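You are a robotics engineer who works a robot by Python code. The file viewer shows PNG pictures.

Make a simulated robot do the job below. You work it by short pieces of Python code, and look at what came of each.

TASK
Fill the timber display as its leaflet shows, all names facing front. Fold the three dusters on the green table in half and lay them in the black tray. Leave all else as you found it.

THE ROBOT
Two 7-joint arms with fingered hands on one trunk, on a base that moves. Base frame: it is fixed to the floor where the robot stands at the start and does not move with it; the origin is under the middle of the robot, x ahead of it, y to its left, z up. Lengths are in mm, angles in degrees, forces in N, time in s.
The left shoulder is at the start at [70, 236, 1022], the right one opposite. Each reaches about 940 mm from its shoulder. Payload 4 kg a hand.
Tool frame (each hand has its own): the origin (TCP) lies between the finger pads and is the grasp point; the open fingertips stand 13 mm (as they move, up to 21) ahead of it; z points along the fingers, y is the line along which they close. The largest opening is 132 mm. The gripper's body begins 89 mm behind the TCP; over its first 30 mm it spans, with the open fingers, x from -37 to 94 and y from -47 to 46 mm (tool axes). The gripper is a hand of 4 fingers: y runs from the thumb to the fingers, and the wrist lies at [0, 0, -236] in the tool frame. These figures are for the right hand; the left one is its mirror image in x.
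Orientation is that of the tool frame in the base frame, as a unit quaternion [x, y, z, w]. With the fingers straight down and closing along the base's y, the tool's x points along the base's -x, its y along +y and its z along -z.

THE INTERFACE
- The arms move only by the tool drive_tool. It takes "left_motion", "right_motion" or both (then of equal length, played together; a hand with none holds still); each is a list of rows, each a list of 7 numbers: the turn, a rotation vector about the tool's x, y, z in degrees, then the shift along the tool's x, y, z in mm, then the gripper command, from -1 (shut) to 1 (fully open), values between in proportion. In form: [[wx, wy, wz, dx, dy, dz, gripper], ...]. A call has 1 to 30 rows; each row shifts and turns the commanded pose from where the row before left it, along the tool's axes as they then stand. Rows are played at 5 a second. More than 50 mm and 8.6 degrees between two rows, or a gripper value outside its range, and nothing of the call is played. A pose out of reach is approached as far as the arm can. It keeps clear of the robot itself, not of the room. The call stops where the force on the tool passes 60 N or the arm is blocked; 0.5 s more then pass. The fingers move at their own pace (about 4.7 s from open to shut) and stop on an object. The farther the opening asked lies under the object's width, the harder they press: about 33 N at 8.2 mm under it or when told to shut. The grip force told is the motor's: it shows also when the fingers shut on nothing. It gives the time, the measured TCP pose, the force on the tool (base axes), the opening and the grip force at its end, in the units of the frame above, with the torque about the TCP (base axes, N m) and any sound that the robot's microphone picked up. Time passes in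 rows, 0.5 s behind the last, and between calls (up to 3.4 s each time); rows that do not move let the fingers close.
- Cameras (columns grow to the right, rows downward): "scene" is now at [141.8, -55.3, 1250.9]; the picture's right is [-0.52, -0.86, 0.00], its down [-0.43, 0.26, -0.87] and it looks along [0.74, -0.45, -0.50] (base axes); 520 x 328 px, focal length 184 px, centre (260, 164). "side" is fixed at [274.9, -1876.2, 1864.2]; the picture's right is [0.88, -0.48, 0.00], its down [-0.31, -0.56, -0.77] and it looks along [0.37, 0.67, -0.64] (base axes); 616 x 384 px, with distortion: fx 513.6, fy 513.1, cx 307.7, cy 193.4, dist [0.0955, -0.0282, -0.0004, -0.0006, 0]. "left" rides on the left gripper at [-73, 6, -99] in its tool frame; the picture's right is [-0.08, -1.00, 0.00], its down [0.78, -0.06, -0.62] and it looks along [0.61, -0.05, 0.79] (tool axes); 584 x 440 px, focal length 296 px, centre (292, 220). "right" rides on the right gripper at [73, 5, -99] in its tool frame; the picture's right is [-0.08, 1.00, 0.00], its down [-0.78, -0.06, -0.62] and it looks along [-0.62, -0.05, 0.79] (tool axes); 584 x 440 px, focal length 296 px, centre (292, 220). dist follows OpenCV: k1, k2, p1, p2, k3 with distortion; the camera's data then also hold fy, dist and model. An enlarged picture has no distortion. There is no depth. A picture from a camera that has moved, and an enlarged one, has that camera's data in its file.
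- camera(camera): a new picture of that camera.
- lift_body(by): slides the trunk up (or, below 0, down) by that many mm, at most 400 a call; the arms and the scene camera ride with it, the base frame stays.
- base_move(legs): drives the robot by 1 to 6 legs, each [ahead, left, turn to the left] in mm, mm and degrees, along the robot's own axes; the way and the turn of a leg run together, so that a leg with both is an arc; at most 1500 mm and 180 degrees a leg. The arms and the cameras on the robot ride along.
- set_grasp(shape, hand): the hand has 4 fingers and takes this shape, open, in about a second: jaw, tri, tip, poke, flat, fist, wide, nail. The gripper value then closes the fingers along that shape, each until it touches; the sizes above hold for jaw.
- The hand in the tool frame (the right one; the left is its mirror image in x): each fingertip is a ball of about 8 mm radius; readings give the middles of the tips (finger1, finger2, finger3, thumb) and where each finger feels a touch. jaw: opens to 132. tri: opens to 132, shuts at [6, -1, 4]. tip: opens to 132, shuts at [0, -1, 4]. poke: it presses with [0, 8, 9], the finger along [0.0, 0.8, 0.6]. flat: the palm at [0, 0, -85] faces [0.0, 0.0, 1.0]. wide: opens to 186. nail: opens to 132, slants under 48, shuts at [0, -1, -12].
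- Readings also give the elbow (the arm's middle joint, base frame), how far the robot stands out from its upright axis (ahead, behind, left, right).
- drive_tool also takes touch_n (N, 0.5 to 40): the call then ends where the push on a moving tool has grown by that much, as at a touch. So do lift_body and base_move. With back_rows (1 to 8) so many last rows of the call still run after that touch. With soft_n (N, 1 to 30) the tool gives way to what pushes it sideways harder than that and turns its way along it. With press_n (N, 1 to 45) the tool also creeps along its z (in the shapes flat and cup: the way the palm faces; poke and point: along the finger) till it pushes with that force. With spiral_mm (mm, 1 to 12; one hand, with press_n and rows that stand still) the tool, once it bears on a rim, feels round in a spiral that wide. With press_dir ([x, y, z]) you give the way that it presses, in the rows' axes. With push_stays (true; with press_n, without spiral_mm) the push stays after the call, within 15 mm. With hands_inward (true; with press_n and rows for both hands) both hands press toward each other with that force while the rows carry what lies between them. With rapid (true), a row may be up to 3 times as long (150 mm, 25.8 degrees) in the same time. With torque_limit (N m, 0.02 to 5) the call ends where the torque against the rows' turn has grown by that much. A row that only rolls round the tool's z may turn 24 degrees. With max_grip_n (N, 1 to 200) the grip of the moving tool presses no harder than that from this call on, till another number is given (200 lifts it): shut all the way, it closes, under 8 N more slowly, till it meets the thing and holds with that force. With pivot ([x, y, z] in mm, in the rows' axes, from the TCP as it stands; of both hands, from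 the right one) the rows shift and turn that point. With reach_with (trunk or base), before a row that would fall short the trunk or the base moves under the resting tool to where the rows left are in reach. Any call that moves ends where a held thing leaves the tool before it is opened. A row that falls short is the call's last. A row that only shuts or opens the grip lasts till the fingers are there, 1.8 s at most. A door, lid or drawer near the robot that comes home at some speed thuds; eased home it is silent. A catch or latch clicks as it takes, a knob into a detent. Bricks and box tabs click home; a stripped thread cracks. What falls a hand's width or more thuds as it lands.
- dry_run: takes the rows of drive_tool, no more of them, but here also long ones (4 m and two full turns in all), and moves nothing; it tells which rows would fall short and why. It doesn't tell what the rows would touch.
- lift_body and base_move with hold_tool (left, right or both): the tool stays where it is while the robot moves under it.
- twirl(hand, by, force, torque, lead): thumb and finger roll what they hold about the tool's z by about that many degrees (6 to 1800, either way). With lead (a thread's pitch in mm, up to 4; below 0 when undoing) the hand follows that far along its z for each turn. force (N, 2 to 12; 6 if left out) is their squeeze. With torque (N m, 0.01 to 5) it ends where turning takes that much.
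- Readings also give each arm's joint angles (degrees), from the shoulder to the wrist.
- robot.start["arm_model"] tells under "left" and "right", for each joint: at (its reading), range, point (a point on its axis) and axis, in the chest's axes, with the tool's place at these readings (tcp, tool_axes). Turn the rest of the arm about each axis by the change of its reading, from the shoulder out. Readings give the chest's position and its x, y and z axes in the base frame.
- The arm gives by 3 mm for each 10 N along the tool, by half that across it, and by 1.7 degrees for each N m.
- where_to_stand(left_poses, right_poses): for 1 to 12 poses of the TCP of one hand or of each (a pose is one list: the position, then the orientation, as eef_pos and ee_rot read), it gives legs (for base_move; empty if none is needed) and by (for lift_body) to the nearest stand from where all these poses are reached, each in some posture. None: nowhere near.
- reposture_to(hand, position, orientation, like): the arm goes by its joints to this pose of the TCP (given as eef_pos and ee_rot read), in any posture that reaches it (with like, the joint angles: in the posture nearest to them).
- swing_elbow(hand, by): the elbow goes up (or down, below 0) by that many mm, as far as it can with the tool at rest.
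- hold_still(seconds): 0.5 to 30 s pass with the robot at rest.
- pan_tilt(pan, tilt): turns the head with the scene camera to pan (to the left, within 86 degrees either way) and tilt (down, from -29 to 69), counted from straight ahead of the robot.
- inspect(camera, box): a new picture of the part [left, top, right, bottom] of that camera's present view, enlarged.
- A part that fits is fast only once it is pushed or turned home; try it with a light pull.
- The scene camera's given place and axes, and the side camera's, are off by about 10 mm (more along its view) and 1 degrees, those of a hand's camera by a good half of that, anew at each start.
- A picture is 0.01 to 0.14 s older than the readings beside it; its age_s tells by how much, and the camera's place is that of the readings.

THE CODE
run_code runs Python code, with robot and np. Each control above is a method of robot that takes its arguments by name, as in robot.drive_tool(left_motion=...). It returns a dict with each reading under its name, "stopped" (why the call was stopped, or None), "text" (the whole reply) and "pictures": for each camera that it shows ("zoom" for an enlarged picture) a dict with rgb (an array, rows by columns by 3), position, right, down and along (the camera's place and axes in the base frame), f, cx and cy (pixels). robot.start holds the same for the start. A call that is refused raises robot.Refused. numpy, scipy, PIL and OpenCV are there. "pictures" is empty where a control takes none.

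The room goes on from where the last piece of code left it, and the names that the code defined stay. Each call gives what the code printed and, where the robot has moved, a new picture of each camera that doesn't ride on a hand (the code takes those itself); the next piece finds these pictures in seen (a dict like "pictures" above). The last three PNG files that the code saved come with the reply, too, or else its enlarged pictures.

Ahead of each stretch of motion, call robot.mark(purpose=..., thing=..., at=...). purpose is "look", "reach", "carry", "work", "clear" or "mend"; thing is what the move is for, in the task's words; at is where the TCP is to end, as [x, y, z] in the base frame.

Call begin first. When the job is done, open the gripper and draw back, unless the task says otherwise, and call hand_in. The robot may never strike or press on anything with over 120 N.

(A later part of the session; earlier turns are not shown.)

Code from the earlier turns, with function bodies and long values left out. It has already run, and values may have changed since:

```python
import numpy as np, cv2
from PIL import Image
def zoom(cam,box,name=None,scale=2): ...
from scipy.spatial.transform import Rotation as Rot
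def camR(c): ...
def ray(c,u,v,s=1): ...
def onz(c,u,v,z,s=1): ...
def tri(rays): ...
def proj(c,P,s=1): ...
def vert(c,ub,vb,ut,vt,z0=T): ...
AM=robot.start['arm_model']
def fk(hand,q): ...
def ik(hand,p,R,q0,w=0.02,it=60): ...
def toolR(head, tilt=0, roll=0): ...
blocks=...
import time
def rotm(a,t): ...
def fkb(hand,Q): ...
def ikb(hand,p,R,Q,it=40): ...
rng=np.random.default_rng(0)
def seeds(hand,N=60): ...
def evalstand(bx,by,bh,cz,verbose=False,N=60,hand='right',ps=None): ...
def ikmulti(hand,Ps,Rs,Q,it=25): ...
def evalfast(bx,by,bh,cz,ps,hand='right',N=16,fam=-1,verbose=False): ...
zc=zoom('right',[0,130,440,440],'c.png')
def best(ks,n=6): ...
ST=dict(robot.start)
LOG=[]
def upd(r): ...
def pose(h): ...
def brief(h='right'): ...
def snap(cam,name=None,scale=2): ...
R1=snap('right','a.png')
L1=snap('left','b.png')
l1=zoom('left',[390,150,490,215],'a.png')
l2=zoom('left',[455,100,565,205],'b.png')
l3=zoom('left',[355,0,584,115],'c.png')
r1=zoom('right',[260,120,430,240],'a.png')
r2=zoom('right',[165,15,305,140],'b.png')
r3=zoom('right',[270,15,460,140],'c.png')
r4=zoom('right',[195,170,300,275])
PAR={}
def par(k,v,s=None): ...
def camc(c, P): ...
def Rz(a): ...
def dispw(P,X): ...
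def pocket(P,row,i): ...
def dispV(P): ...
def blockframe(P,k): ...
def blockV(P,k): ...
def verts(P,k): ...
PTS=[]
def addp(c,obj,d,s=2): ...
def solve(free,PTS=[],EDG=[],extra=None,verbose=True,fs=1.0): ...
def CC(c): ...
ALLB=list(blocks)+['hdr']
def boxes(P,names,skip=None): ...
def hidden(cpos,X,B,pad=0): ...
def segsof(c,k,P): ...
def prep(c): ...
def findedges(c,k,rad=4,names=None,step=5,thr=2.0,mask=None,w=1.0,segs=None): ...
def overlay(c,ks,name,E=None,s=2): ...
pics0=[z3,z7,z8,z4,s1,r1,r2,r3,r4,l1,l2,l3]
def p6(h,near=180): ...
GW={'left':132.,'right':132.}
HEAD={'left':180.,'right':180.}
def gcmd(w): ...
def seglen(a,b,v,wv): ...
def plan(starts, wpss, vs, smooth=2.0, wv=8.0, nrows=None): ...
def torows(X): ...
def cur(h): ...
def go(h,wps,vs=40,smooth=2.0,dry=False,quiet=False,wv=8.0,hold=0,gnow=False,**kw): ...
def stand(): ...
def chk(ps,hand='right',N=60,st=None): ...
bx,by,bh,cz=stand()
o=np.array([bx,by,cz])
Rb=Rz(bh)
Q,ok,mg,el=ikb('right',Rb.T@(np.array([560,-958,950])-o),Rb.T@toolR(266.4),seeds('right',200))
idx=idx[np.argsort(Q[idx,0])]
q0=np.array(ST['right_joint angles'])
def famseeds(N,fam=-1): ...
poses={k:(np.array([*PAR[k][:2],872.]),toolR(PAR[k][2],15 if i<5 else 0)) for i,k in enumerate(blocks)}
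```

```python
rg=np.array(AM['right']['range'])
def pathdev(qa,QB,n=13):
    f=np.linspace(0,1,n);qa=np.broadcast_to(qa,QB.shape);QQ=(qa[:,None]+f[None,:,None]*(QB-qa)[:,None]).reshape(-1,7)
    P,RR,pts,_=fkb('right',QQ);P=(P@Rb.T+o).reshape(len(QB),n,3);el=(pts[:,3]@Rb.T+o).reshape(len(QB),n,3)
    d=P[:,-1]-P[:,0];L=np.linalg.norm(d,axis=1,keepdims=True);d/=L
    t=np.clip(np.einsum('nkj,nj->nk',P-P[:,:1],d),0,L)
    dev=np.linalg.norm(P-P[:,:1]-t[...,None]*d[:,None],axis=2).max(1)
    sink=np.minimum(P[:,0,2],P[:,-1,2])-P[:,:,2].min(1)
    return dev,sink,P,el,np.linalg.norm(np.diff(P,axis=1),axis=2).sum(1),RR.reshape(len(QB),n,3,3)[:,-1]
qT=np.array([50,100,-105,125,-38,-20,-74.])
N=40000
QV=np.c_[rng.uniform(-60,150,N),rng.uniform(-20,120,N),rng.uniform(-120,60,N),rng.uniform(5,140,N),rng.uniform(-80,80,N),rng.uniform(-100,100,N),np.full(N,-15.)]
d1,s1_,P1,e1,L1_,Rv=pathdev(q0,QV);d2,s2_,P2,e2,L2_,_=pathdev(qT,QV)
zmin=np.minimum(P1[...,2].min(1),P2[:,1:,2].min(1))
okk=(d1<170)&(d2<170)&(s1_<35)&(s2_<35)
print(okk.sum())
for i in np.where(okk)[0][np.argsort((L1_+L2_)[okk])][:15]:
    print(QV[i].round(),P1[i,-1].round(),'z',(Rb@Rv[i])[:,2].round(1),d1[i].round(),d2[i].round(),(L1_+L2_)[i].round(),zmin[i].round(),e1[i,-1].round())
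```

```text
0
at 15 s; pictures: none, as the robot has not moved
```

```python
def manifold(v,N=600,hand='right'):
    Q,ok,mg,el=ikb(hand,Rb.T@(np.array(v[:3],float)-o),Rb.T@toolR(*v[3:6]),seeds(hand,N))
    idx=np.where(ok)[0];idx=idx[np.argsort(Q[idx,2])];last=None;keep=[]
    for i in idx:
        if all(np.abs(Q[i]-Q[j]).max()>25 for j in keep):keep.append(i);print('  ',Q[i].round(),round(mg[i]),(Rb@el[i]+o).round())
for v in ([904,-1206,930,152,15,0],[943,-911,1030,88,0,0],[700,-1200,1000,220,0,0]):
    print(v);manifold(v)
```

```text
[904, -1206, 930, 152, 15, 0]
   [  88.   61. -147.   50.  -25.   23.   41.] 0 [  639. -1014.  1392.]
   [  77.   64. -119.   46.  -39.   17.   24.] 28 [  625. -1020.  1368.]
   [ 65.  64. -94.  42. -49.  10.  12.] 35 [  617. -1019.  1346.]
   [ 54.  63. -69.  37. -56.  -0.  -1.] 28 [  614. -1015.  1326.]
   [ 46.  60. -43.  33. -61. -13. -13.] 23 [  611. -1009.  1305.]
   [ 38.  56. -16.  32. -62. -30. -27.] 22 [  605. -1001.  1282.]
   [ 32.  50.  10.  34. -59. -48. -41.] 25 [ 598. -989. 1253.]
   [ 27.  39.  36.  43. -46. -68. -65.] 38 [ 598. -953. 1207.]
   [ 28.  31.  45.  50. -25. -76. -90.] 39 [ 609. -918. 1181.]
   [  32.   26.   47.   53.    9.  -78. -124.] 37 [ 634. -891. 1178.]
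   [  39.   24.   50.   48.   35.  -74. -151.] 21 [ 664. -885. 1198.]
   [ 56.  27.  71.  34.  59. -49. 172.] 0 [ 708. -901. 1267.]
   [ 67.  30.  97.  32.  62. -22. 151.] 21 [ 716. -921. 1308.]
   [ 76.  34. 123.  37.  55.   1. 130.] 24 [ 718. -933. 1342.]
[943, -911, 1030, 88, 0, 0]
   [ 112.   46. -145.   84.  -52.   18.  129.] 2 [ 700. -958. 1493.]
   [  98.   53. -120.   80.  -68.    9.  120.] 16 [ 686. -980. 1442.]
   [ 83.  56. -94.  77. -80.  -1. 114.] 4 [ 677. -987. 1396.]
   [-60. 147.   9.  88. -27.  27. 144.] 0 [ 725. -903. 1545.]
   [  82.  -13.   93.   76.   84.   -6. -151.] 0 [ 797. -673. 1377.]
   [  98.   -9.  118.   81.   64.   12. -161.] 11 [ 800. -691. 1456.]
[700, -1200, 1000, 220, 0, 0]
   [ 130.   95. -147.   71.  -73.    2.  -61.] 0 [  464. -1068.  1395.]
   [ 102.   93. -124.   72.  -70.    6.  -59.] 14 [  468. -1068.  1408.]
   [  77.   93. -100.   73.  -68.    7.  -58.] 16 [  470. -1068.  1415.]
   [ 52.  93. -77.  74. -66.   9. -57.] 18 [  472. -1068.  1421.]
   [ 26.  94. -54.  74. -64.  10. -55.] 20 [  475. -1068.  1429.]
   [-66. 137. -50.  80.  35.  25.  10.] 0 [ 680. -974. 1502.]
   [-51. 128. -41.  83.   9.  30.  -7.] 15 [  625. -1005.  1529.]
   [-38. 118. -33.  82. -16.  29. -24.] 28 [  569. -1034.  1524.]
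   [ -3.  97. -32.  76. -58.  15. -51.] 26 [  485. -1067.  1448.]
   [-24.  78.  21.  68. -82.  -9. -67.] 2 [  458. -1062.  1356.]
   [-50.  85.  33.  71. -73.   2. -61.] 11 [  464. -1068.  1395.]
   [   7.   33.   44.   79.   46. -115.  137.] 0 [ 514. -928. 1150.]
   [  11.   28.   54.   82.   18. -112.  155.] 3 [ 529. -903. 1136.]
   [  15.   25.   63.   83.   -7. -112.  172.] 0 [ 549. -890. 1134.]
   [  20.   24.   71.   81.  -32. -113. -172.] 0 [ 573. -887. 1141.]
   [ 75.  31.  99.  67.  84. -11.  42.] 0 [ 728. -923. 1348.]
   [ 98.  36. 119.  76.  59.  14.  26.] 25 [ 719. -947. 1446.]
   [116.  44. 131.  81.  32.  26.   8.] 16 [ 675. -977. 1506.]
   [130.  53. 140.  83.   7.  30.  -8.] 7 [  621. -1007.  1530.]
at 15 s; pictures: none, as the robot has not moved
```

```python
tgt=[590,-1000,1000,266.4,0,0]
Q,ok,mg,el=ikb('right',Rb.T@(np.array(tgt[:3])-o),Rb.T@toolR(266.4),np.array([[45,100,-95,120,-45,-20,-70.]]));print(Q,ok,mg)
robot.mark(purpose='reach',thing='blue header of the timber display',at=[556,-954,849])
try:
    r=upd(robot.reposture_to(hand='right',position=tgt[:3],orientation=Rot.from_matrix(toolR(266.4)).as_quat().tolist(),like=Q[0].tolist()));HEAD['right']=266.4;print(r['text'])
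except robot.Refused as e:print('refused',e)
```

```text
[[ 48.9 112.6 -88.7 127.2 -51.1  -8.8 -74.4]] [ True] [16.8]
refused it found no way there; nothing moved
at 15 s; pictures: scene, side
```

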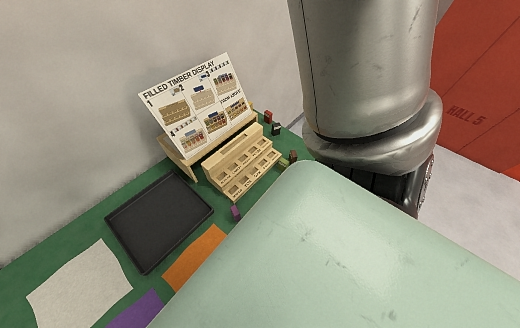

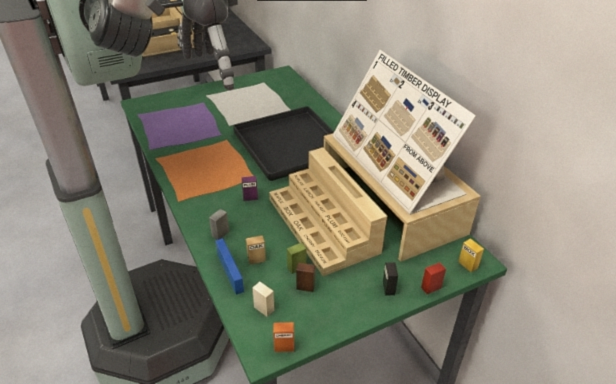

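```python
N=150000
QV=np.c_[rng.uniform(-60,165,N),rng.uniform(-20,130,N),rng.uniform(-130,30,N),rng.uniform(5,140,N),rng.uniform(-80,80,N),rng.uniform(-110,110,N),np.full(N,-15.)]
d1,s1_,P1,e1,L1_,Rv=pathdev(q0,QV,9)
okk=(d1<190)&(s1_<45)
print(okk.sum())
zt=(Rb@Rv)[:,:,2]
for i in np.where(okk)[0][np.argsort(QV[okk,2])][:25]:
    print(QV[i].round(),P1[i,-1].round(),'z',zt[i].round(1),d1[i].round(),L1_[i].round(),e1[i,-1].round())
```

```text
6760
[ -54.  -16. -127.  133.   12.   72.  -15.] [ 504. -562. 1585.] z [ 0.8 -0.5  0.2] 175.0 892.0 [ 178. -603. 1245.]
[ -48.  -13. -122.  137.   -4.   62.  -15.] [ 484. -569. 1623.] z [ 0.7 -0.5  0.5] 176.0 938.0 [ 195. -618. 1214.]
[ -59.    9. -121.  140.   -8.   98.  -15.] [ 446. -644. 1476.] z [ 0.8 -0.6 -0. ] 186.0 856.0 [ 150. -753. 1256.]
[ -54.   39. -120.  139.   66.  106.  -15.] [ 403. -672. 1417.] z [ 0.9 -0.3  0.4] 183.0 847.0 [ 215. -920. 1267.]
[ -26.   -9. -119.  138.   29.  100.  -15.] [ 441. -634. 1466.] z [ 0.5 -0.8  0.2] 180.0 733.0 [ 294. -638. 1125.]
[ -22.    4. -115.  135.   78.  106.  -15.] [ 421. -629. 1420.] z [ 0.3 -0.7  0.6] 175.0 742.0 [ 315. -715. 1104.]
[  38.  -18. -111.  134.   78.  110.  -15.] [ 416. -629. 1411.] z [-0.2 -0.9  0.3] 181.0 663.0 [ 642. -585. 1162.]
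[ -44.  -14. -108.  135.   43.  105.  -15.] [ 455. -624. 1454.] z [ 0.3 -0.9  0.2] 166.0 714.0 [ 218. -607. 1193.]
[ 105.   -8. -107.  138.   62.   88.  -15.] [ 398. -614. 1457.] z [-0.6 -0.8  0.1] 190.0 638.0 [ 784. -640. 1503.]
[ -55.  -12. -106.  138.  -20.   51.  -15.] [ 505. -534. 1635.] z [ 0.6 -0.4  0.6] 190.0 999.0 [ 177. -619. 1237.]
[ -50.  -15. -105.  133.  -25.   72.  -15.] [ 474. -566. 1592.] z [ 0.6 -0.7  0.5] 184.0 932.0 [ 197. -600. 1220.]
[ -57.   -6. -105.  139.  -62.   86.  -15.] [ 430. -659. 1532.] z [ 0.6 -0.8  0.2] 179.0 936.0 [ 162. -658. 1243.]
[ -11.    0. -104.  139.   37.   94.  -15.] [ 472. -618. 1454.] z [ 0.3 -0.8  0.6] 188.0 708.0 [ 382. -691. 1083.]
[  34.  -13. -103.  139.   43.   78.  -15.] [ 446. -593. 1535.] z [-0.1 -0.7  0.7] 180.0 660.0 [ 631. -609. 1144.]
[ 138.   21. -100.  139.   78.   81.  -15.] [ 398. -623. 1503.] z [-0.8 -0.4 -0.5] 184.0 613.0 [ 682. -817. 1669.]
[ 37. -12. -99. 140.  65. 108. -15.] [ 445. -654. 1425.] z [-0.3 -0.9  0.2] 168.0 603.0 [ 652. -615. 1156.]
[-10. -12. -98. 136.  70.  93. -15.] [ 508. -626. 1448.] z [ 0.1 -0.9  0.5] 164.0 627.0 [ 390. -616. 1097.]
[-15.  -3. -96. 138.  20.  99. -15.] [ 466. -625. 1453.] z [ 0.2 -0.9  0.5] 187.0 711.0 [ 360. -670. 1091.]
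[-44.  -6. -96. 139.  64.  73. -15.] [ 576. -601. 1378.] z [ 0.7 -0.7  0.3] 187.0 723.0 [ 215. -657. 1177.]
[ 63. -10. -94. 135.  69. 100. -15.] [ 448. -625. 1458.] z [-0.5 -0.9  0.1] 175.0 612.0 [ 754. -625. 1271.]
[137. -17. -93. 139.  76.  62. -15.] [ 288. -610. 1505.] z [-0.7 -0.7 -0. ] 158.0 612.0 [ 673. -584. 1659.]
[-37. -14. -93. 129.  64. 106. -15.] [ 468. -589. 1433.] z [ 0.1 -0.9  0.5] 162.0 715.0 [ 255. -606. 1161.]
[161.   2. -91. 139.  68.  84. -15.] [ 359. -629. 1431.] z [-0.3 -0.7 -0.6] 174.0 600.0 [ 568. -699. 1752.]
[ 42.  -9. -89. 139.  42.  64. -15.] [ 476. -572. 1587.] z [-0.3 -0.6  0.7] 186.0 679.0 [ 679. -635. 1171.]
[-43. -15. -88. 129.  73.  84. -15.] [ 558. -583. 1385.] z [ 0.5 -0.8  0.4] 176.0 715.0 [ 232. -601. 1183.]
at 15 s; pictures: none, as the robot has not moved
```

```python
def legcost(QA,QB):
    d,s,P,el,L,Rv=pathdev(QA,QB,9)
    pen=np.maximum(d-160,0)*10+np.maximum(s-30,0)*10+np.maximum(1000-P[...,2].min(1),0)*10
    pen+=np.maximum(P[...,0].max(1)-880,0)*10
    body=np.linalg.norm(P[...,:2]-[386,-490],axis=2).min(1);pen+=np.maximum(430-body,0)*10
    return L+pen+1.5*np.abs(QB-QA).max(1),d,P,Rv
def cem(nv,seed,N=1500,it=30):
    r_=np.random.default_rng(seed)
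    lo=rg[:,0]+8;hi=rg[:,1]-8
    mu=np.concatenate([q0+(qT-q0)*(k+1)/(nv+1) for k in range(nv)]);mu[3::7]=50;C=np.eye(7*nv)*40**2
    for k in range(it):
        X=np.clip(r_.multivariate_normal(mu,C,N).reshape(N,nv,7),lo,hi);X[:,:,6]=np.linspace(q0[6],qT[6],nv+2)[1:-1]
        QQ=[np.tile(q0,(N,1))]+[X[:,j] for j in range(nv)]+[np.tile(qT,(N,1))]
        c=sum(legcost(a,b)[0] for a,b in zip(QQ[:-1],QQ[1:]));e=np.argsort(c)[:N//10];Xe=X[e].reshape(len(e),-1)
        C=.7*((Xe-mu).T@(Xe-mu)/len(e))+.3*C;mu=Xe.mean(0)
    return c[e[0]],X[e[0]]
qT=np.array([48.9,112.6,-88.7,127.2,-51.1,-8.8,-74.4])
t0=time.time()
for nv in (1,2):
  for sd in range(2):
    c,X=cem(nv,sd);print(nv,round(c),time.time()-t0);QQ=[q0,*X,qT]
    for a,b in zip(QQ[:-1],QQ[1:]):
        cc,d,P,Rv=legcost(a[None],b[None]);print('   ',b.round(),P[0,-1].round(),(Rb@Rv[0])[:,2].round(1),'dev',d.round(),cc.round())
```

```text
1 2362 1.3542726039886475
    [-58.  76.  47.  76. -76. 107. -16.] [ 750. -999. 1315.] [0.4 0.8 0.4] dev [209.] [1658.]
    [ 49. 113. -89. 127. -51.  -9. -74.] [  590. -1000.  1000.] [-0.  0. -1.] dev [160.] [703.]
1 2362 2.6663026809692383
    [-58.  76.  47.  76. -76. 107. -16.] [ 750. -999. 1315.] [0.4 0.8 0.4] dev [209.] [1658.]
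    [ 49. 113. -89. 127. -51.  -9. -74.] [  590. -1000.  1000.] [-0.  0. -1.] dev [160.] [704.]
2 1263 4.660849332809448
    [  9.  -9.  56.  98.  76. 107.   3.] [ 628. -938. 1301.] [-0.   0.2  1. ] dev [37.] [444.]
    [-58. 100.  -5.  69. -33. 107. -36.] [ 662. -990. 1118.] [ 0.   1.  -0.1] dev [91.] [482.]
    [ 49. 113. -89. 127. -51.  -9. -74.] [  590. -1000.  1000.] [-0.  0. -1.] dev [35.] [337.]
2 1263 6.640227317810059
    [  9.  -9.  56.  98.  76. 107.   3.] [ 629. -938. 1300.] [-0.   0.2  1. ] dev [37.] [445.]
    [-58. 100.  -5.  69. -33. 107. -36.] [ 662. -990. 1118.] [ 0.   1.  -0.1] dev [90.] [481.]
    [ 49. 113. -89. 127. -51.  -9. -74.] [  590. -1000.  1000.] [-0.  0. -1.] dev [35.] [337.]
at 15 s; pictures: none, as the robot has not moved
```

```python
def dry(h,wps,n=30):
    X=plan([cur(h)],[wps],40,smooth=0.001,nrows=n)[0]
    r=robot.dry_run(**{h+'_motion':torows(X)});print(r['text'].split('\n')[0]);return r
for a,b in((266.4,448.2),(86.4,268.2),(266.4,88.2)):
    print(a,b)
    r=dry('right',[[556,-954,930,a,0,0,60],[556,-954,849,a,0,0,50],[556,-954,940,a,0,0,50],[750,-930,1030,(a+b)/2,0,0,50],[943,-911,1020,b,0,0,50],[943,-911,975,b,0,0,50]])
print({k:v for k,v in r.items() if k not in('pictures','text')})
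```

```text
266.4 448.2
every row is in reach
86.4 268.2
every row is in reach
266.4 88.2
right hand would fall short: row 29, 30 (row 29: joint 3, 7 at its end (1 is at the shoulder); short by 10.0 mm and 4.0 degrees; another posture of the arm reaches the last pose; with reach_with the robot looks for a place from which the rows are in reach)
{'stopped': None, 'right hand would fall short': 'row 29, 30 (row 29: joint 3, 7 at its end (1 is at the shoulder); short by 10.0 mm and 4.0 degrees; another posture of the arm reaches the last pose; with reach_with the robot looks for a place from which the rows are in reach)', 'right fingertips at the last pose, as now bent (base frame)': [[1016.0, -890.0, 971.0], [1015.0, -913.0, 971.0], [1015.0, -936.0, 971.0], [866.0, -909.0, 972.0]]}
at 15 s; pictures: scene, side
```

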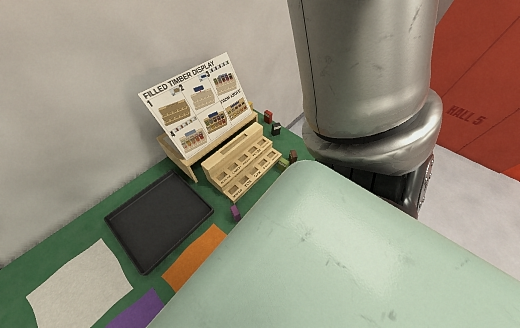

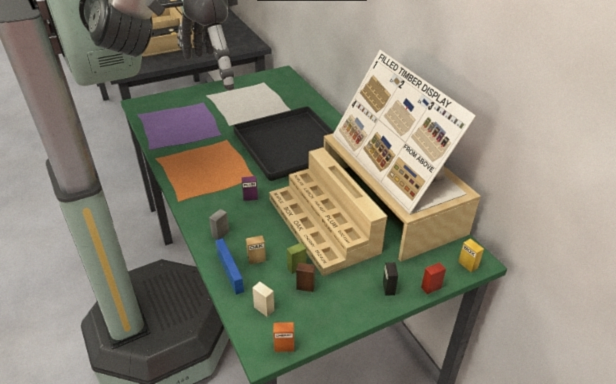

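```python
robot.mark(purpose='reach',thing='blue header of the timber display',at=[556,-954,849])
go('right',[[556,-954,960,266.4,0,0,52],[556,-954,905,266.4,0,0,52]],[45,25])
print(ST['right_fingertips'])
def shot(cam,box=None,ex=None):
    c=snap(cam) if box is None else zoom(cam,[int(round(b)) for b in box])
    c['cam']=cam;c['ex']=ex;c['tcp']=pose('right');return c
H1=shot('right');overlay(H1,ALLB+['disp'],'a.png')
h1s=shot('side',[180,170,300,310]);overlay(h1s,ALLB+['disp'],'b.png');
```

```text
right t 19.3 rows 15 stop: None | at [ 554.4 -954.4  906.   266.3    0.2   -0.3] err [-1.6 -0.4  1.  -0.1  0.2 -0.3] F [-0.2, -0.1, 0.2] w 51.9 gf 0.1 q [ 83.  17. 134. 124.  57. -27. -42.]
[[22.9, 34.3, 4.8], [-0.1, 33.7, 5.1], [-22.9, 33.8, 5.0], [0.7, -35.2, 2.4]]
at 19 s; pictures: scene, side, a.png, b.png
```

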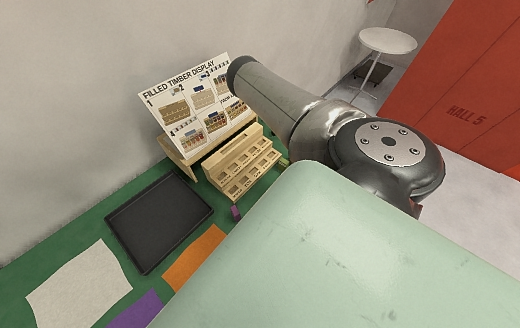

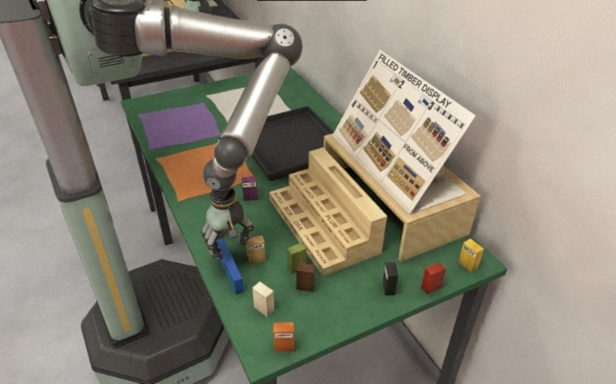

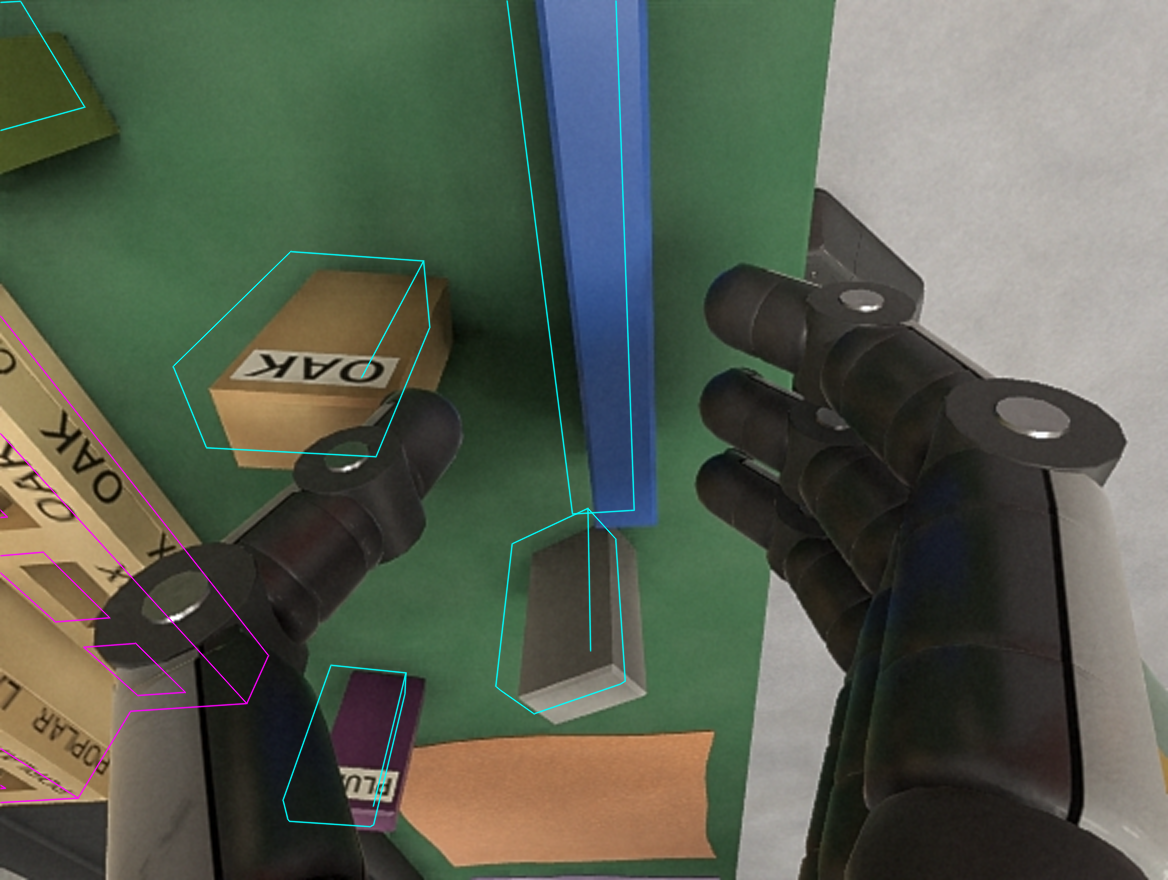

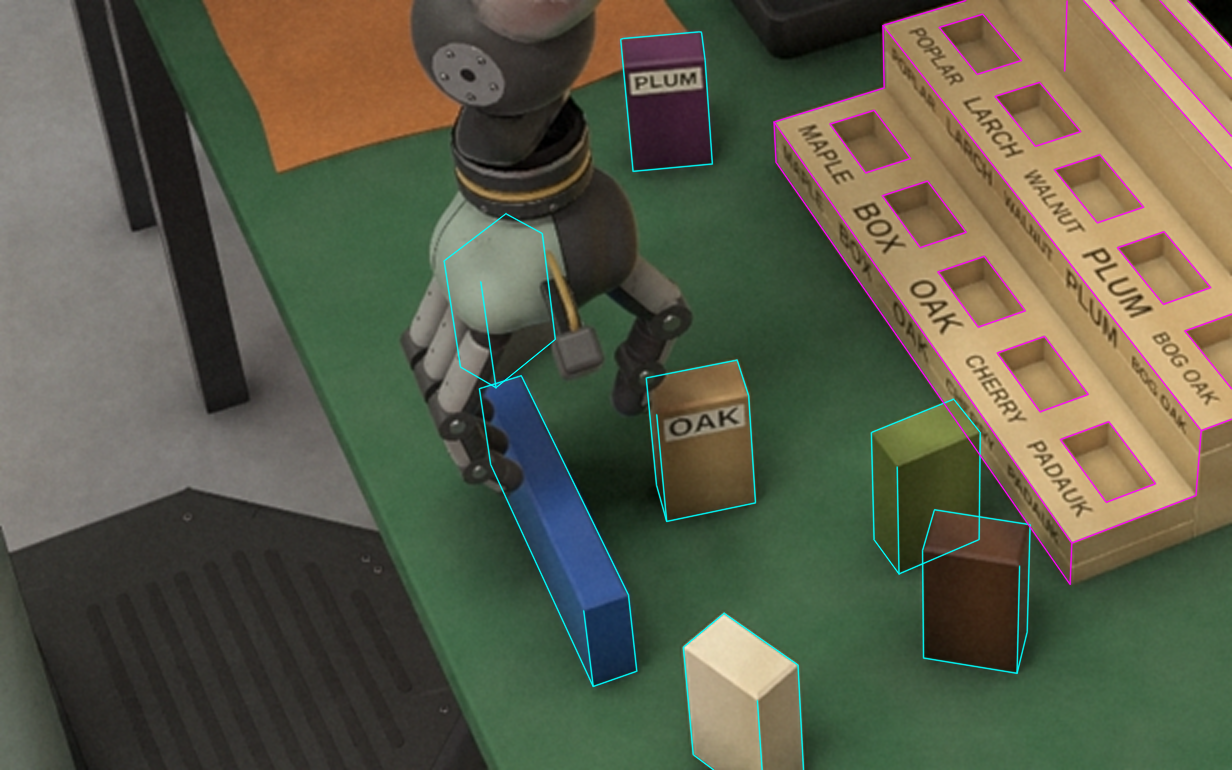

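```python
H1['tips']=np.array(ST['right_fingertips']);R1['tips']=np.array(robot.start['right_fingertips'])
R1['tcp']=(np.array(LOG[2]['right_eef_pos']),Rot.from_quat(LOG[2]['right_ee_rot']).as_matrix())
def drawtips(c,im,s=2):
    p,R=c['tcp'];cp=CC(c)
    for t in c['tips']:
        X=p+R@t;d=X-cp['position'];L=np.linalg.norm(d);d/=L;a=np.cross(d,[0,0,1]);a/=np.linalg.norm(a);b=np.cross(d,a);th=np.linspace(0,2*np.pi,40)
        uv=proj(cp,X+8*(np.cos(th)[:,None]*a+np.sin(th)[:,None]*b),s);cv2.polylines(im,[(uv*16).astype(np.int32)],True,(255,255,0),1,cv2.LINE_AA,4)
    return im
def bright(im,g=.55):return (255*(im/255.)**g).astype(np.uint8)
Image.fromarray(drawtips(H1,bright(overlay(H1,[],None)))).save('a.png')
Image.fromarray(drawtips(R1,bright(overlay(R1,[],None)))).save('b.png')
h1t=shot('side',[195,200,265,262]);h1t['tips']=H1['tips']
Image.fromarray(drawtips(h1t,bright(overlay(h1t,[],None)))).save('c.png')
```

```text
at 19 s; pictures: a.png, b.png, c.png
```

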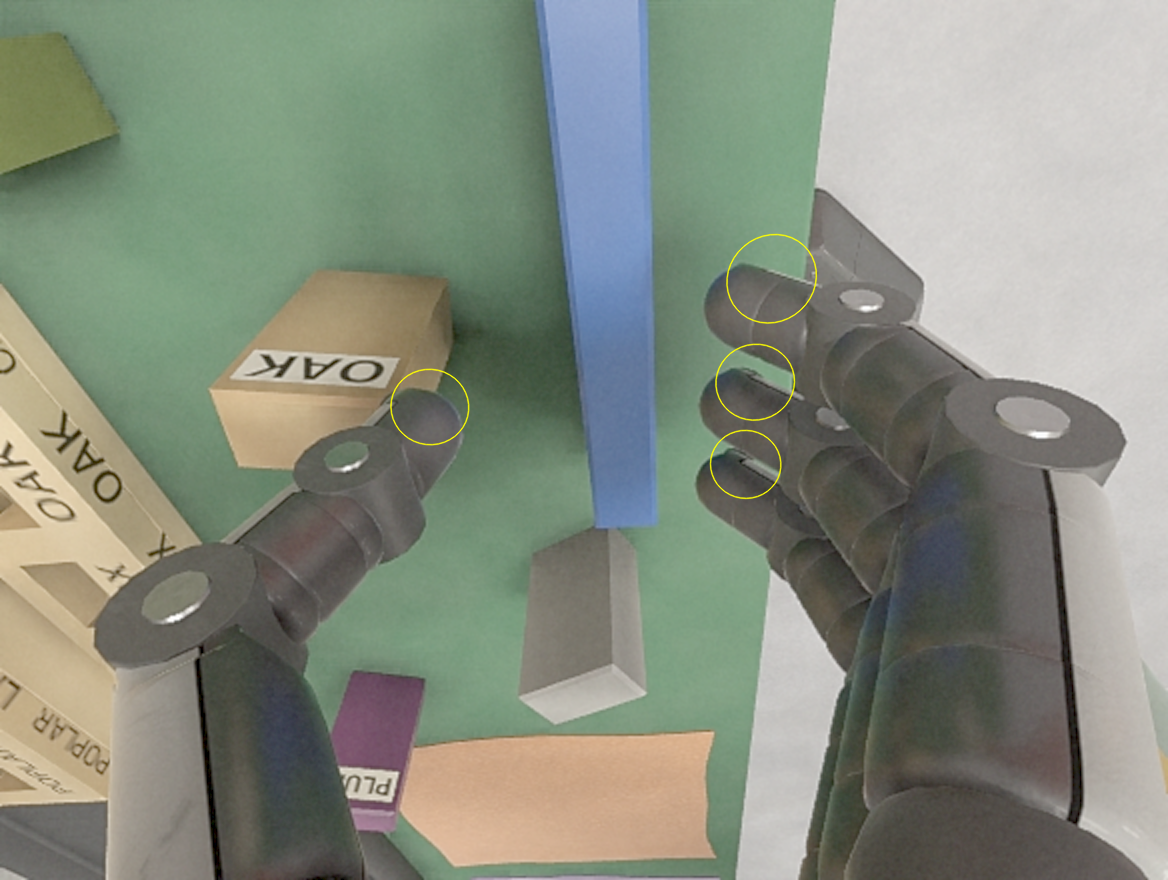

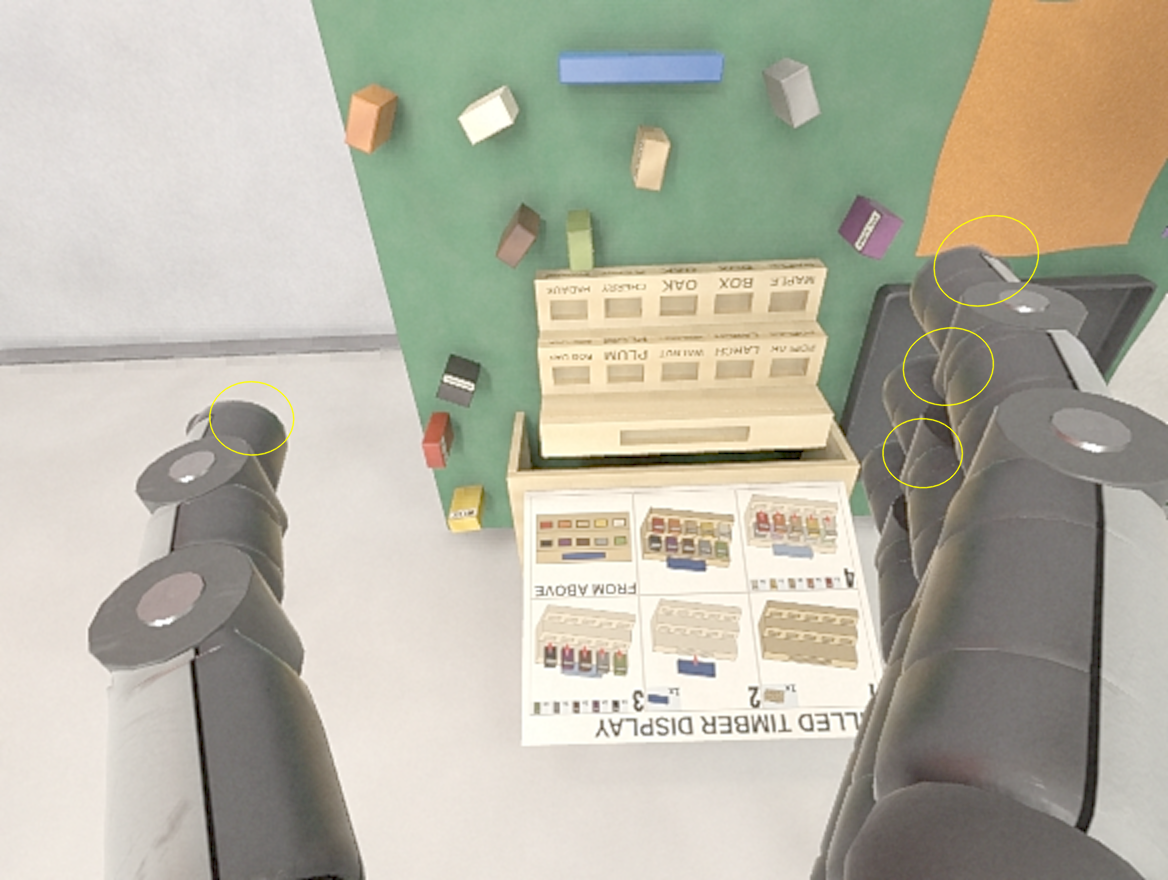

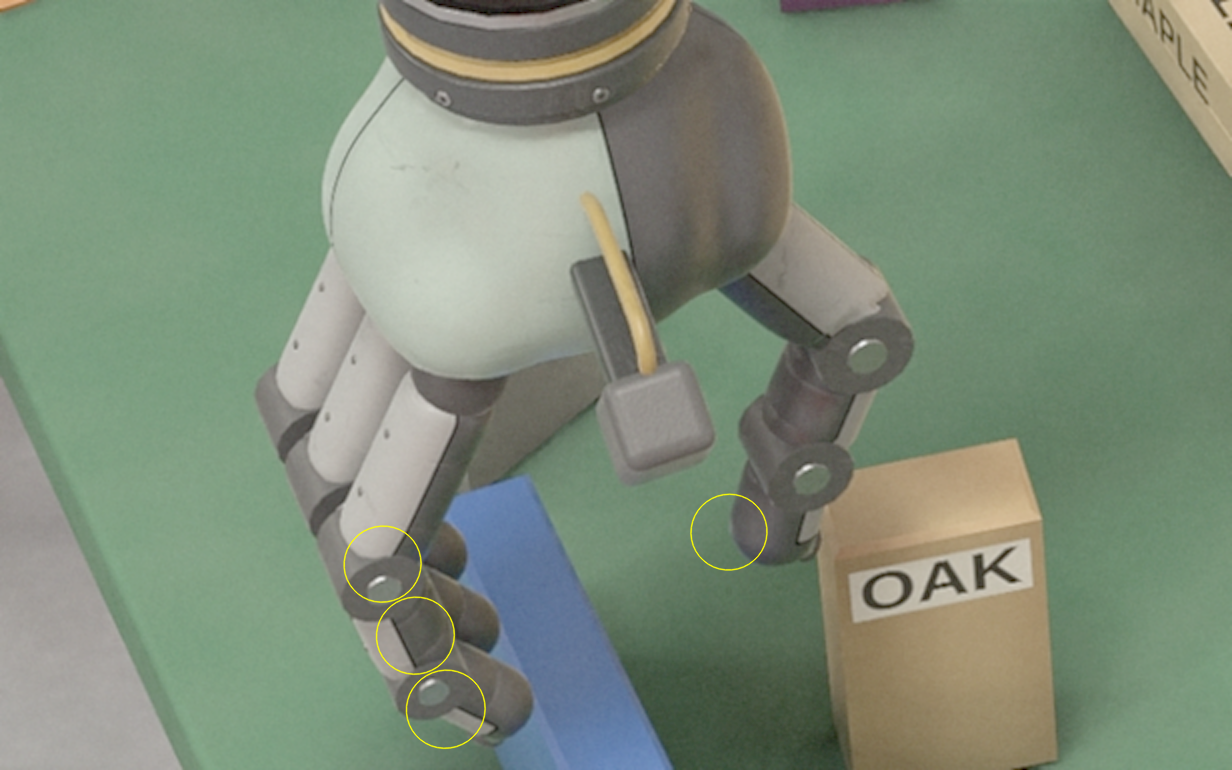

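```python
def exn(name,s=(3,.35)):
    par(name,[0]*6,[s[0]]*3+[s[1]]*3);return name
def truetool(c,P=None):
    # c: a hand-camera picture with 'tcp'; gives the tool's true pose in the map
    P=P or PAR;a=camc(c,P);b=camc({**c,'ex':None},P);M=camR(a).T@camR(b);p,R=c['tcp']
    return a['position']+M@(p-b['position']),M@R
for c in (R1,r1,r2,r3,r4):c['ex']='eR1';c['tcp']=R1['tcp']
for c in (L1,l1,l2,l3):c['ex']='eL1'
zc['ex']='eR0';H1['ex']='eH1'
for n in('eR1','eL1','eR0','eH1'):exn(n)
par('rt',8,.5)
TIPC=[(H1,H1,[(749,308),(738,406),(731,484),(424,427)]),(R1,R1,[(964,292),None,None,(245,438)]),(h1t,H1,[(494,704),(461,628),(429,556),(768,528)])]
def tipres(P):
    out=[]
    for c,hc,uvs in TIPC:
        p,R=truetool(hc,P);cp=camc(c,P)
        for t,uv in zip(hc['tips'],uvs):
            if uv is not None:out.append((proj(cp,p+R@t,2)[0]-uv)/2/(1.0 if c['cam']!='side' else 1.5))
    return np.concatenate(out)
addp(H1,'oak',{4:(210,390),5:(389,391)}) if False else None
V=blockV(PAR,'oak');print({i:proj(CC(H1),V[i],2)[0].round() for i in V})
V=blockV(PAR,'larch');print({i:proj(CC(H1),V[i],2)[0].round() for i in V})
V=blockV(PAR,'plum');print({i:proj(CC(H1),V[i],2)[0].round() for i in V})
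V=blockV(PAR,'poplar');print({i:proj(CC(H1),V[i],2)[0].round() for i in V})
```

```text
{0: array([290., 251.]), 1: array([423., 261.]), 2: array([429., 327.]), 3: array([306., 319.]), 4: array([173., 366.]), 5: array([361., 377.]), 6: array([376., 456.]), 7: array([206., 447.]), 8: array([178., 375.]), 9: array([354., 385.]), 10: array([368., 455.]), 11: array([207., 447.])}
{0: array([615., 538.]), 1: array([541., 571.]), 2: array([512., 543.]), 3: array([587., 508.]), 4: array([625., 681.]), 5: array([533., 712.]), 6: array([495., 686.]), 7: array([590., 651.]), 8: array([620., 684.]), 9: array([534., 713.]), 10: array([500., 690.]), 11: array([589., 657.])}
{0: array([331., 665.]), 1: array([405., 672.]), 2: array([404., 693.]), 3: array([333., 686.]), 4: array([283., 800.]), 5: array([373., 806.]), 6: array([373., 824.]), 7: array([287., 819.]), 8: array([285., 804.]), 9: array([369., 810.]), 10: array([370., 826.]), 11: array([289., 821.])}
{0: array([ 84., 107.]), 1: array([-51., 134.]), 2: array([-126.,   33.]), 3: array([20.,  1.]), 4: array([-165.,  176.]), 5: array([-358.,  214.]), 6: array([-521.,   68.]), 7: array([-306.,   19.]), 8: array([-186.,  171.]), 9: array([-369.,  207.]), 10: array([-516.,   78.]), 11: array([-314.,   31.])}
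at 19 s; pictures: none, as the robot has not moved
```

```python
addp(H1,'oak',{1:(447,279),2:(453,340),4:(209,390),7:(238,466)});addp(H1,'larch',{4:(646,692),5:(556,724),6:(519,697)});addp(H1,'plum',{0:(353,672),1:(425,678)});addp(H1,'poplar',{0:(119,131),3:(64,34)})
def handmask(c,pad=3):
    # pixels hidden by the fingers: dark pixels joined to the picture's lower corners
    return None
CAMS=['c_side','c_scene','c_right','c_left','T','disp','dd','bd','hd','eR1','eL1','eR0','eH1']
EDG0=[e for c in pics0 for k in ALLB+['disp'] for e in findedges(c,k,2.5,step=12,w=.6)]
s=solve(ALLB+CAMS,PTS,[],extra=lambda P:np.concatenate([tipres(P)]+[(P[k]-PAR[k])*.05 for k in ALLB+['bd','hd']])) if False else None
s=solve(ALLB+CAMS,PTS,EDG0,extra=lambda P:np.r_[tipres(P),np.concatenate([(proj(camc(c,P),verts(P,o_)[v])[0]-uv) for c,o_,v,uv in PTS if c is H1])],fs=.5)
print(tipres(PAR))
for k in CAMS+ALLB:print(k,np.round(PAR[k],2).tolist())
Image.fromarray(drawtips(H1,bright(overlay(H1,ALLB+['disp'],None)))).save('a.png')
print(truetool(H1)[0],H1['tcp'][0])
```

```text
n 2959 rms 0.23 med 0.08
[ 1.6 -0.3  0.2 -0.3 -0.1 -0.1 -1.8  0.7 -0.9 -0.6  1.2  0.1 -1.4 -0.6 -0.3  0.1 -0.3  0.2  1.6 -0.7]
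c_side [2.21, -5.18, -8.64, 0.17, -0.19, 0.48]
c_scene [-0.47, 1.32, -12.58, -0.41, -0.91, -0.07]
c_right [1.27, -1.08, -2.36, 0.24, 0.07, 0.15]
c_left [-1.94, 1.95, 6.4, -0.74, -0.11, -0.15]
T [801.96]
disp [773.98, -905.27, -1.67]
dd [360.29, 70.14, 70.04, 50.64, 30.45, 76.48, 143.83, 42.07, 48.09, 28.04, 70.05, 161.89, 24.11, 24.99, 14.0]
bd [45.95, 25.96, 78.6]
hd [159.81, 21.99, 56.67]
eR1 [-2.99, 1.64, -0.03, 0.04, -0.41, -0.1]
eL1 [-0.48, 0.49, 1.6, -0.25, -0.04, -0.05]
eR0 [0.09, 0.13, -0.05, 0.02, -0.01, 0.01]
eH1 [-4.15, -1.04, 0.77, 0.04, 0.62, -0.16]
bog [901.23, -1205.5, 152.85]
plum [728.67, -689.06, 250.43]
walnut [709.08, -1096.87, 49.85]
larch [583.84, -800.41, 115.39]
poplar [719.89, -1025.43, 91.06]
padauk [1001.55, -1256.58, 87.61]
cherry [577.53, -1232.18, 242.7]
oak [635.19, -944.47, 257.66]
box [1144.29, -1240.06, 185.54]
maple [582.17, -1108.88, 20.87]
hdr [552.12, -953.54, 356.56]
[ 559.8 -955.5  904.8] [ 554.4 -954.4  906. ]
at 19 s; pictures: a.png
```

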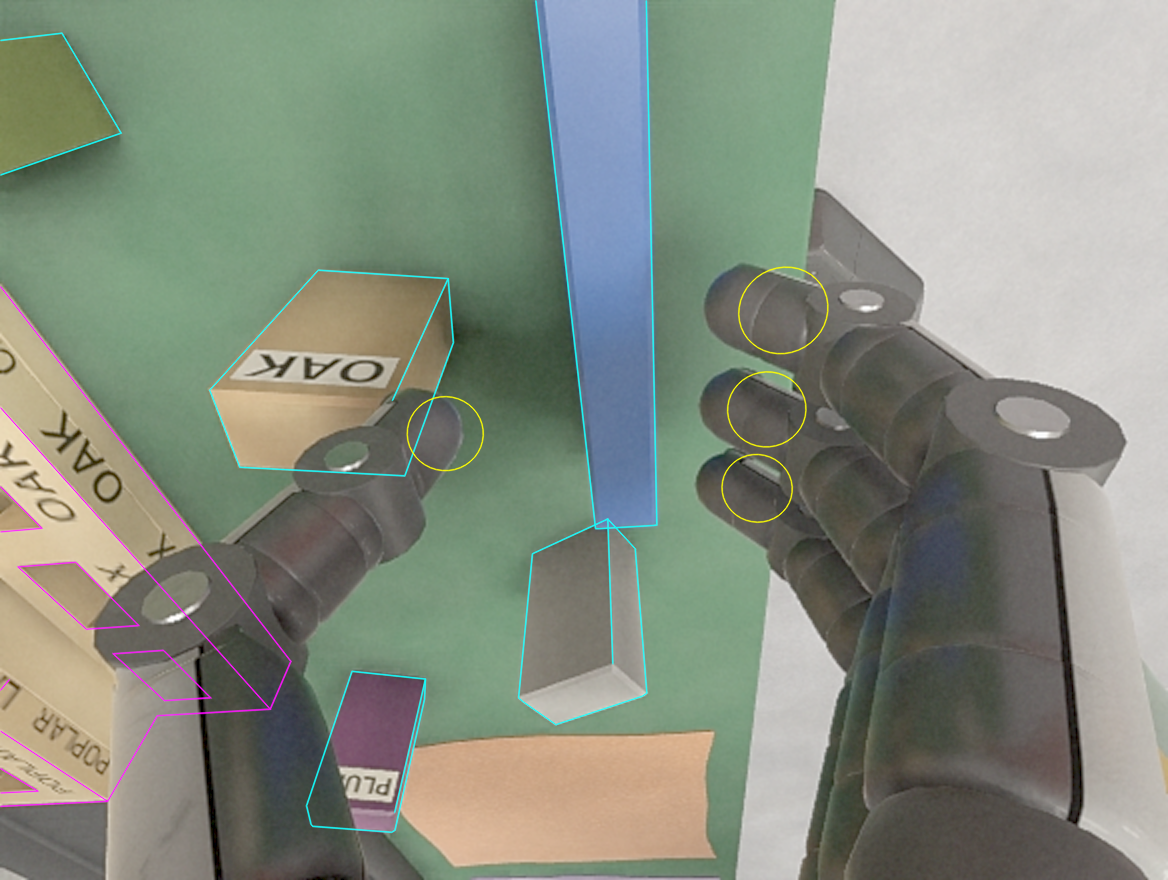

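```python
def drawtips(c,im,hc=None,s=2):
    hc=hc or c;p,R=truetool(hc);cp=CC(c)
    for t in hc['tips']:
        X=p+R@t;d=X-cp['position'];L=np.linalg.norm(d);d/=L;a=np.cross(d,[0,0,1]);a/=np.linalg.norm(a);b=np.cross(d,a);th=np.linspace(0,2*np.pi,40)
        uv=proj(cp,X+8*(np.cos(th)[:,None]*a+np.sin(th)[:,None]*b),s);cv2.polylines(im,[(uv*16).astype(np.int32)],True,(255,255,0),1,cv2.LINE_AA,4)
    return im
p,R=truetool(H1)
for k,(a,b) in {'fDIP':((861,300),(433,692)),'fPIP':((1032,417),(384,588)),'tDIP':((346,456),(811,479)),'tPIP':((176,597),(867,356))}.items():
    X,e=tri([ray(CC(H1),*a,2),ray(CC(h1t),*b,2)]);print(k,R.T@(X-p),e)
def onx(c,u,v,x,s=2):
    p,R=truetool(c);o_,d=ray(CC(c),u,v,s);o_=R.T@(o_-p);d=R.T@d;return o_+d*(x-o_[0])/d[0]
for k,(u,v,x) in {'fDIP':(1024,300,32),'fPIP':(1091,429,33),'tDIP':(192,465,10),'tPIP':(170,598,11)}.items():print('open',k,onx(R1,u,v,x))
print('disk radii',onx(H1,922,300,32)-onx(H1,861,300,32),onx(H1,1126,440,33)-onx(H1,1032,417,33),onx(H1,294,470,10)-onx(H1,346,456,10),onx(H1,95,632,11)-onx(H1,176,597,11))
```

```text
fDIP [ 31.2  47.1 -11.9] [0.0, 0.0]
fPIP [ 32.2  53.7 -45.8] [0.1, 0.1]
tDIP [ 10.3 -41.9 -17.8] [0.1, 0.1]
tPIP [ 10.9 -56.1 -48.4] [0.0, 0.0]
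open fDIP [ 32.   69.5 -17.4]
open fPIP [ 33.   58.1 -49.5]
open tDIP [ 10.  -70.5 -17.8]
open tPIP [ 11.  -56.3 -48.8]
disk radii [ 0.   8.7 -1.4] [ 0.   6.8 -4.7] [ 0.  -8.4 -3.2] [ 0.  -8.3 -5.2]
at 19 s; pictures: none, as the robot has not moved
```

```python
def to6(p,R,near):
    head=np.degrees(np.arctan2(R[1,0],R[0,0]));head+=360*round((near-head)/360)
    M=toolR(head).T@R;tilt=np.degrees(np.arctan2(M[2,0],M[0,0]));M2=toolR(head,tilt).T@R;roll=np.degrees(np.arctan2(M2[2,1],M2[1,1]))
    return np.r_[p,head,tilt,roll]
def totold(c,v):
    # a wanted true pose [x,y,z,head,tilt,roll(,w)] in the map -> pose to ask for, by the offset seen in picture c
    v=np.array(v,float);pt,Rt=truetool(c);p,R=c['tcp'];M=Rt@R.T
    return np.r_[to6(p+(v[:3]-pt),M.T@toolR(*v[3:6]),v[3]),v[6:]]
print(to6(*truetool(H1),266))
hx,hy,ha=PAR['hdr'];g=np.array([hx,hy,0])+Rz(ha-90)@[8,0,0]
a=totold(H1,[g[0],g[1],880,ha-90,0,0,38]);b=totold(H1,[g[0],g[1],851,ha-90,0,0,38]);print(a,b)
go('right',[a,b],[15,12],touch_n=5)
H2=shot('right',ex=exn('eH2'));H2['tips']=np.array(ST['right_fingertips']);PAR['eH2']=PAR['eH1'].copy()
Image.fromarray(drawtips(H2,bright(overlay(H2,ALLB+['disp'],None),.7))).save('a.png')
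```

```text
[ 559.8 -955.5  904.8  265.8    0.2    0.1]
[ 546.2 -960.5  881.2  267.1   -0.    -0.4   38. ] [ 546.2 -960.5  852.2  267.1   -0.    -0.4   38. ]
right t 22.1 rows 7 stop: None | at [ 546.5 -960.9  851.4  266.9   -0.2    0. ] err [ 0.3 -0.4 -0.8 -0.1 -0.2  0.4] F [0.0, -0.2, -0.1] w 38.9 gf 0.0 q [ 71.  14. 136. 115.  58. -33. -33.]
at 22 s; pictures: scene, side, a.png
```

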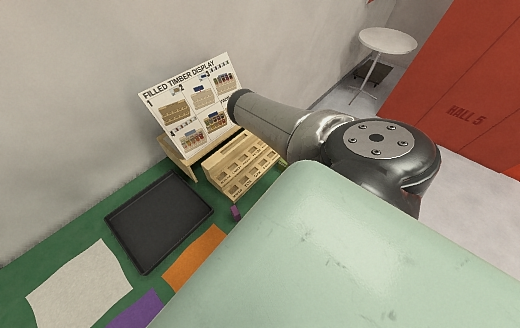

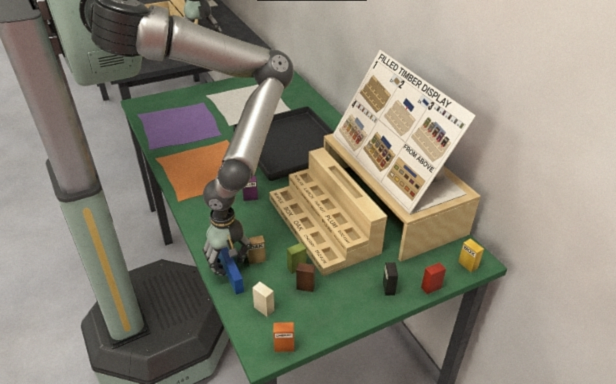

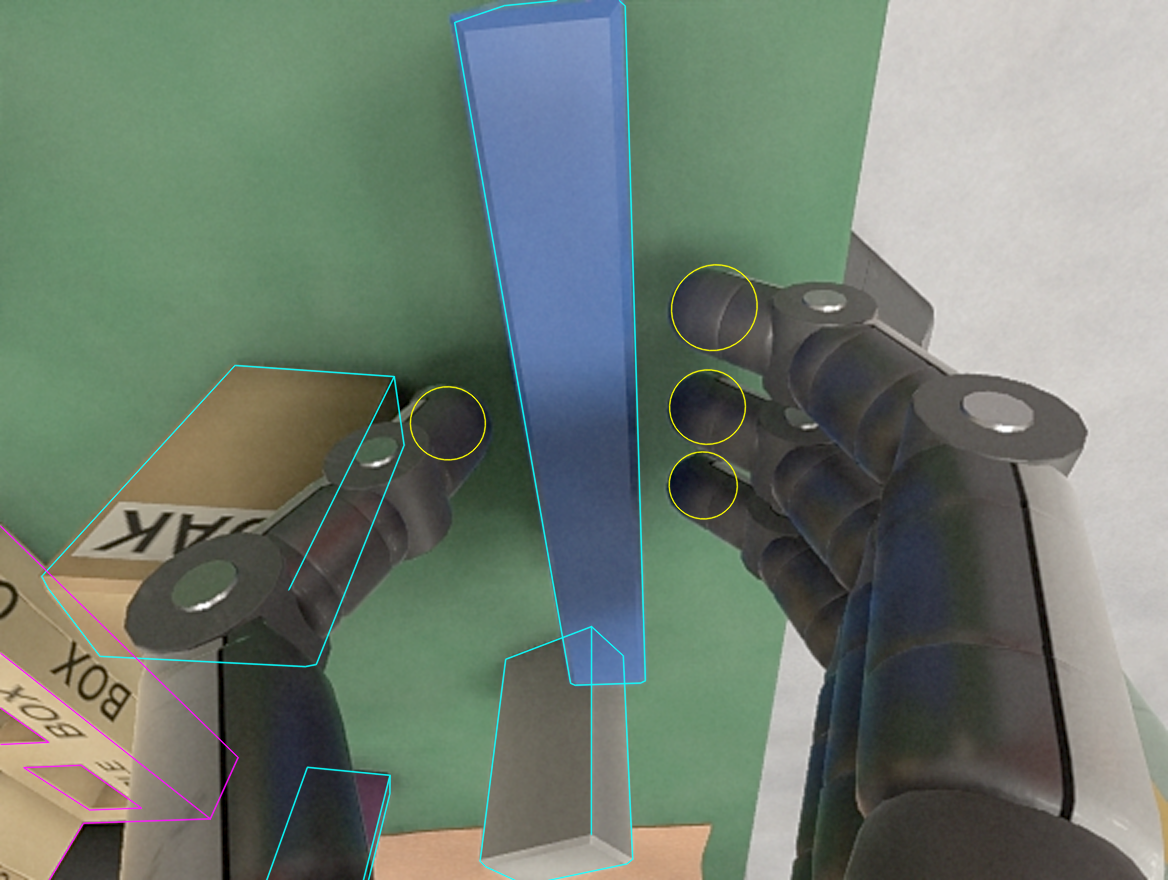

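```python
def grip(h,w,n=1,**kw):
    hs=[h] if isinstance(h,str) else h
    r=upd(robot.drive_tool(**{x+'_motion':[[0,0,0,0,0,0,gcmd(w)]]*n for x in hs},**kw))
    for x in hs:
        GW[x]=w;print(x,'t',ST['time_s'],'stop',r['stopped'],'w',ST[x+'_grip_width'],'gf',ST[x+'_gripper_force'],'F',ST[x+'_ft_force'],'tips',ST[x+'_fingertips'],[(k,r[k]) for k in r if ('touch' in k and x in k) or 'sound' in k])
    return r
r=grip('right',10,2,max_grip_n=25);print(r['text'])
H3=shot('right',ex=exn('eH3'));H3['tips']=np.array(ST['right_fingertips']);PAR['eH3']=PAR['eH1'].copy()
Image.fromarray(drawtips(H3,bright(overlay(H3,ALLB+['disp'],None),.7))).save('a.png')
```

```text
right t 23.4 stop None w 20.9 gf 25.4 F [0.0, -0.2, -0.3] tips [[23.1, 16.9, 4.8], [0.4, 15.8, 4.7], [-22.7, 17.0, 5.1], [0.1, -16.2, 1.7]] [('right_touch', [[22.8, 12.1, 4.1], [-0.2, 11.9, 3.2], [-23.1, 11.5, 4.4], [-0.3, -10.0, 2.6]])]
time_s: 23.4
left_eef_pos: [807.4, -128.5, 1091.5]
left_ee_rot: [0.707, -0.707, 0.0, 0.0]
left_ft_force: [0.2, 0.1, -0.2]
left_mean force: [0.11, 0.07, -0.23]
left_moment: [0.0, 0.02, 0.0]
left_grip_width: 131.7
left_gripper_force: 0.0
left_shape: jaw
left_fingertips: [[-23.6, 74.4, 4.8], [0.2, 74.4, 5.2], [23.4, 73.9, 5.0], [0.3, -75.5, 4.4]]
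left_joint angles: [121.9, 64.2, -133.3, 120.9, -71.2, 4.3, -38.1]
left_elbow: [604.9, 53.0, 1495.1]
right_eef_pos: [546.7, -961.1, 851.1]
right_ee_rot: [-0.688, 0.726, -0.001, -0.001]
right_ft_force: [0.0, -0.2, -0.3]
right_mean force: [-0.14, -0.22, -0.07]
right_moment: [0.03, 0.0, 0.01]
right_grip_width: 20.9
right_gripper_force: 25.4
right_shape: jaw
right_fingertips: [[23.1, 16.9, 4.8], [0.4, 15.8, 4.7], [-22.7, 17.0, 5.1], [0.1, -16.2, 1.7]]
right_touch: [[22.8, 12.1, 4.1], [-0.2, 11.9, 3.2], [-23.1, 11.5, 4.4], [-0.3, -10.0, 2.6]]
right_joint angles: [71.3, 13.7, 135.8, 114.6, 58.3, -33.3, -32.8]
right_elbow: [762.0, -823.0, 1293.9]
right joints allow a turn about the tool's z of: [210.0, -150.0]
trunk travel left (down, up): [-901.0, 39.0]
robot x, y, heading: [375.2, -488.5, 0.4]
stands out: [520.0, 290.0, 620.0, 580.0]
chest position: [385.9, -486.7, 1422.1]
chest axes: [[1.0, 0.0072, -0.0027], [-0.0072, 1.0, -0.0001], [0.0027, 0.0001, 1.0]]
head pan, tilt: [-50.0, 56.0]
at 23 s; pictures: scene, side, a.png
```

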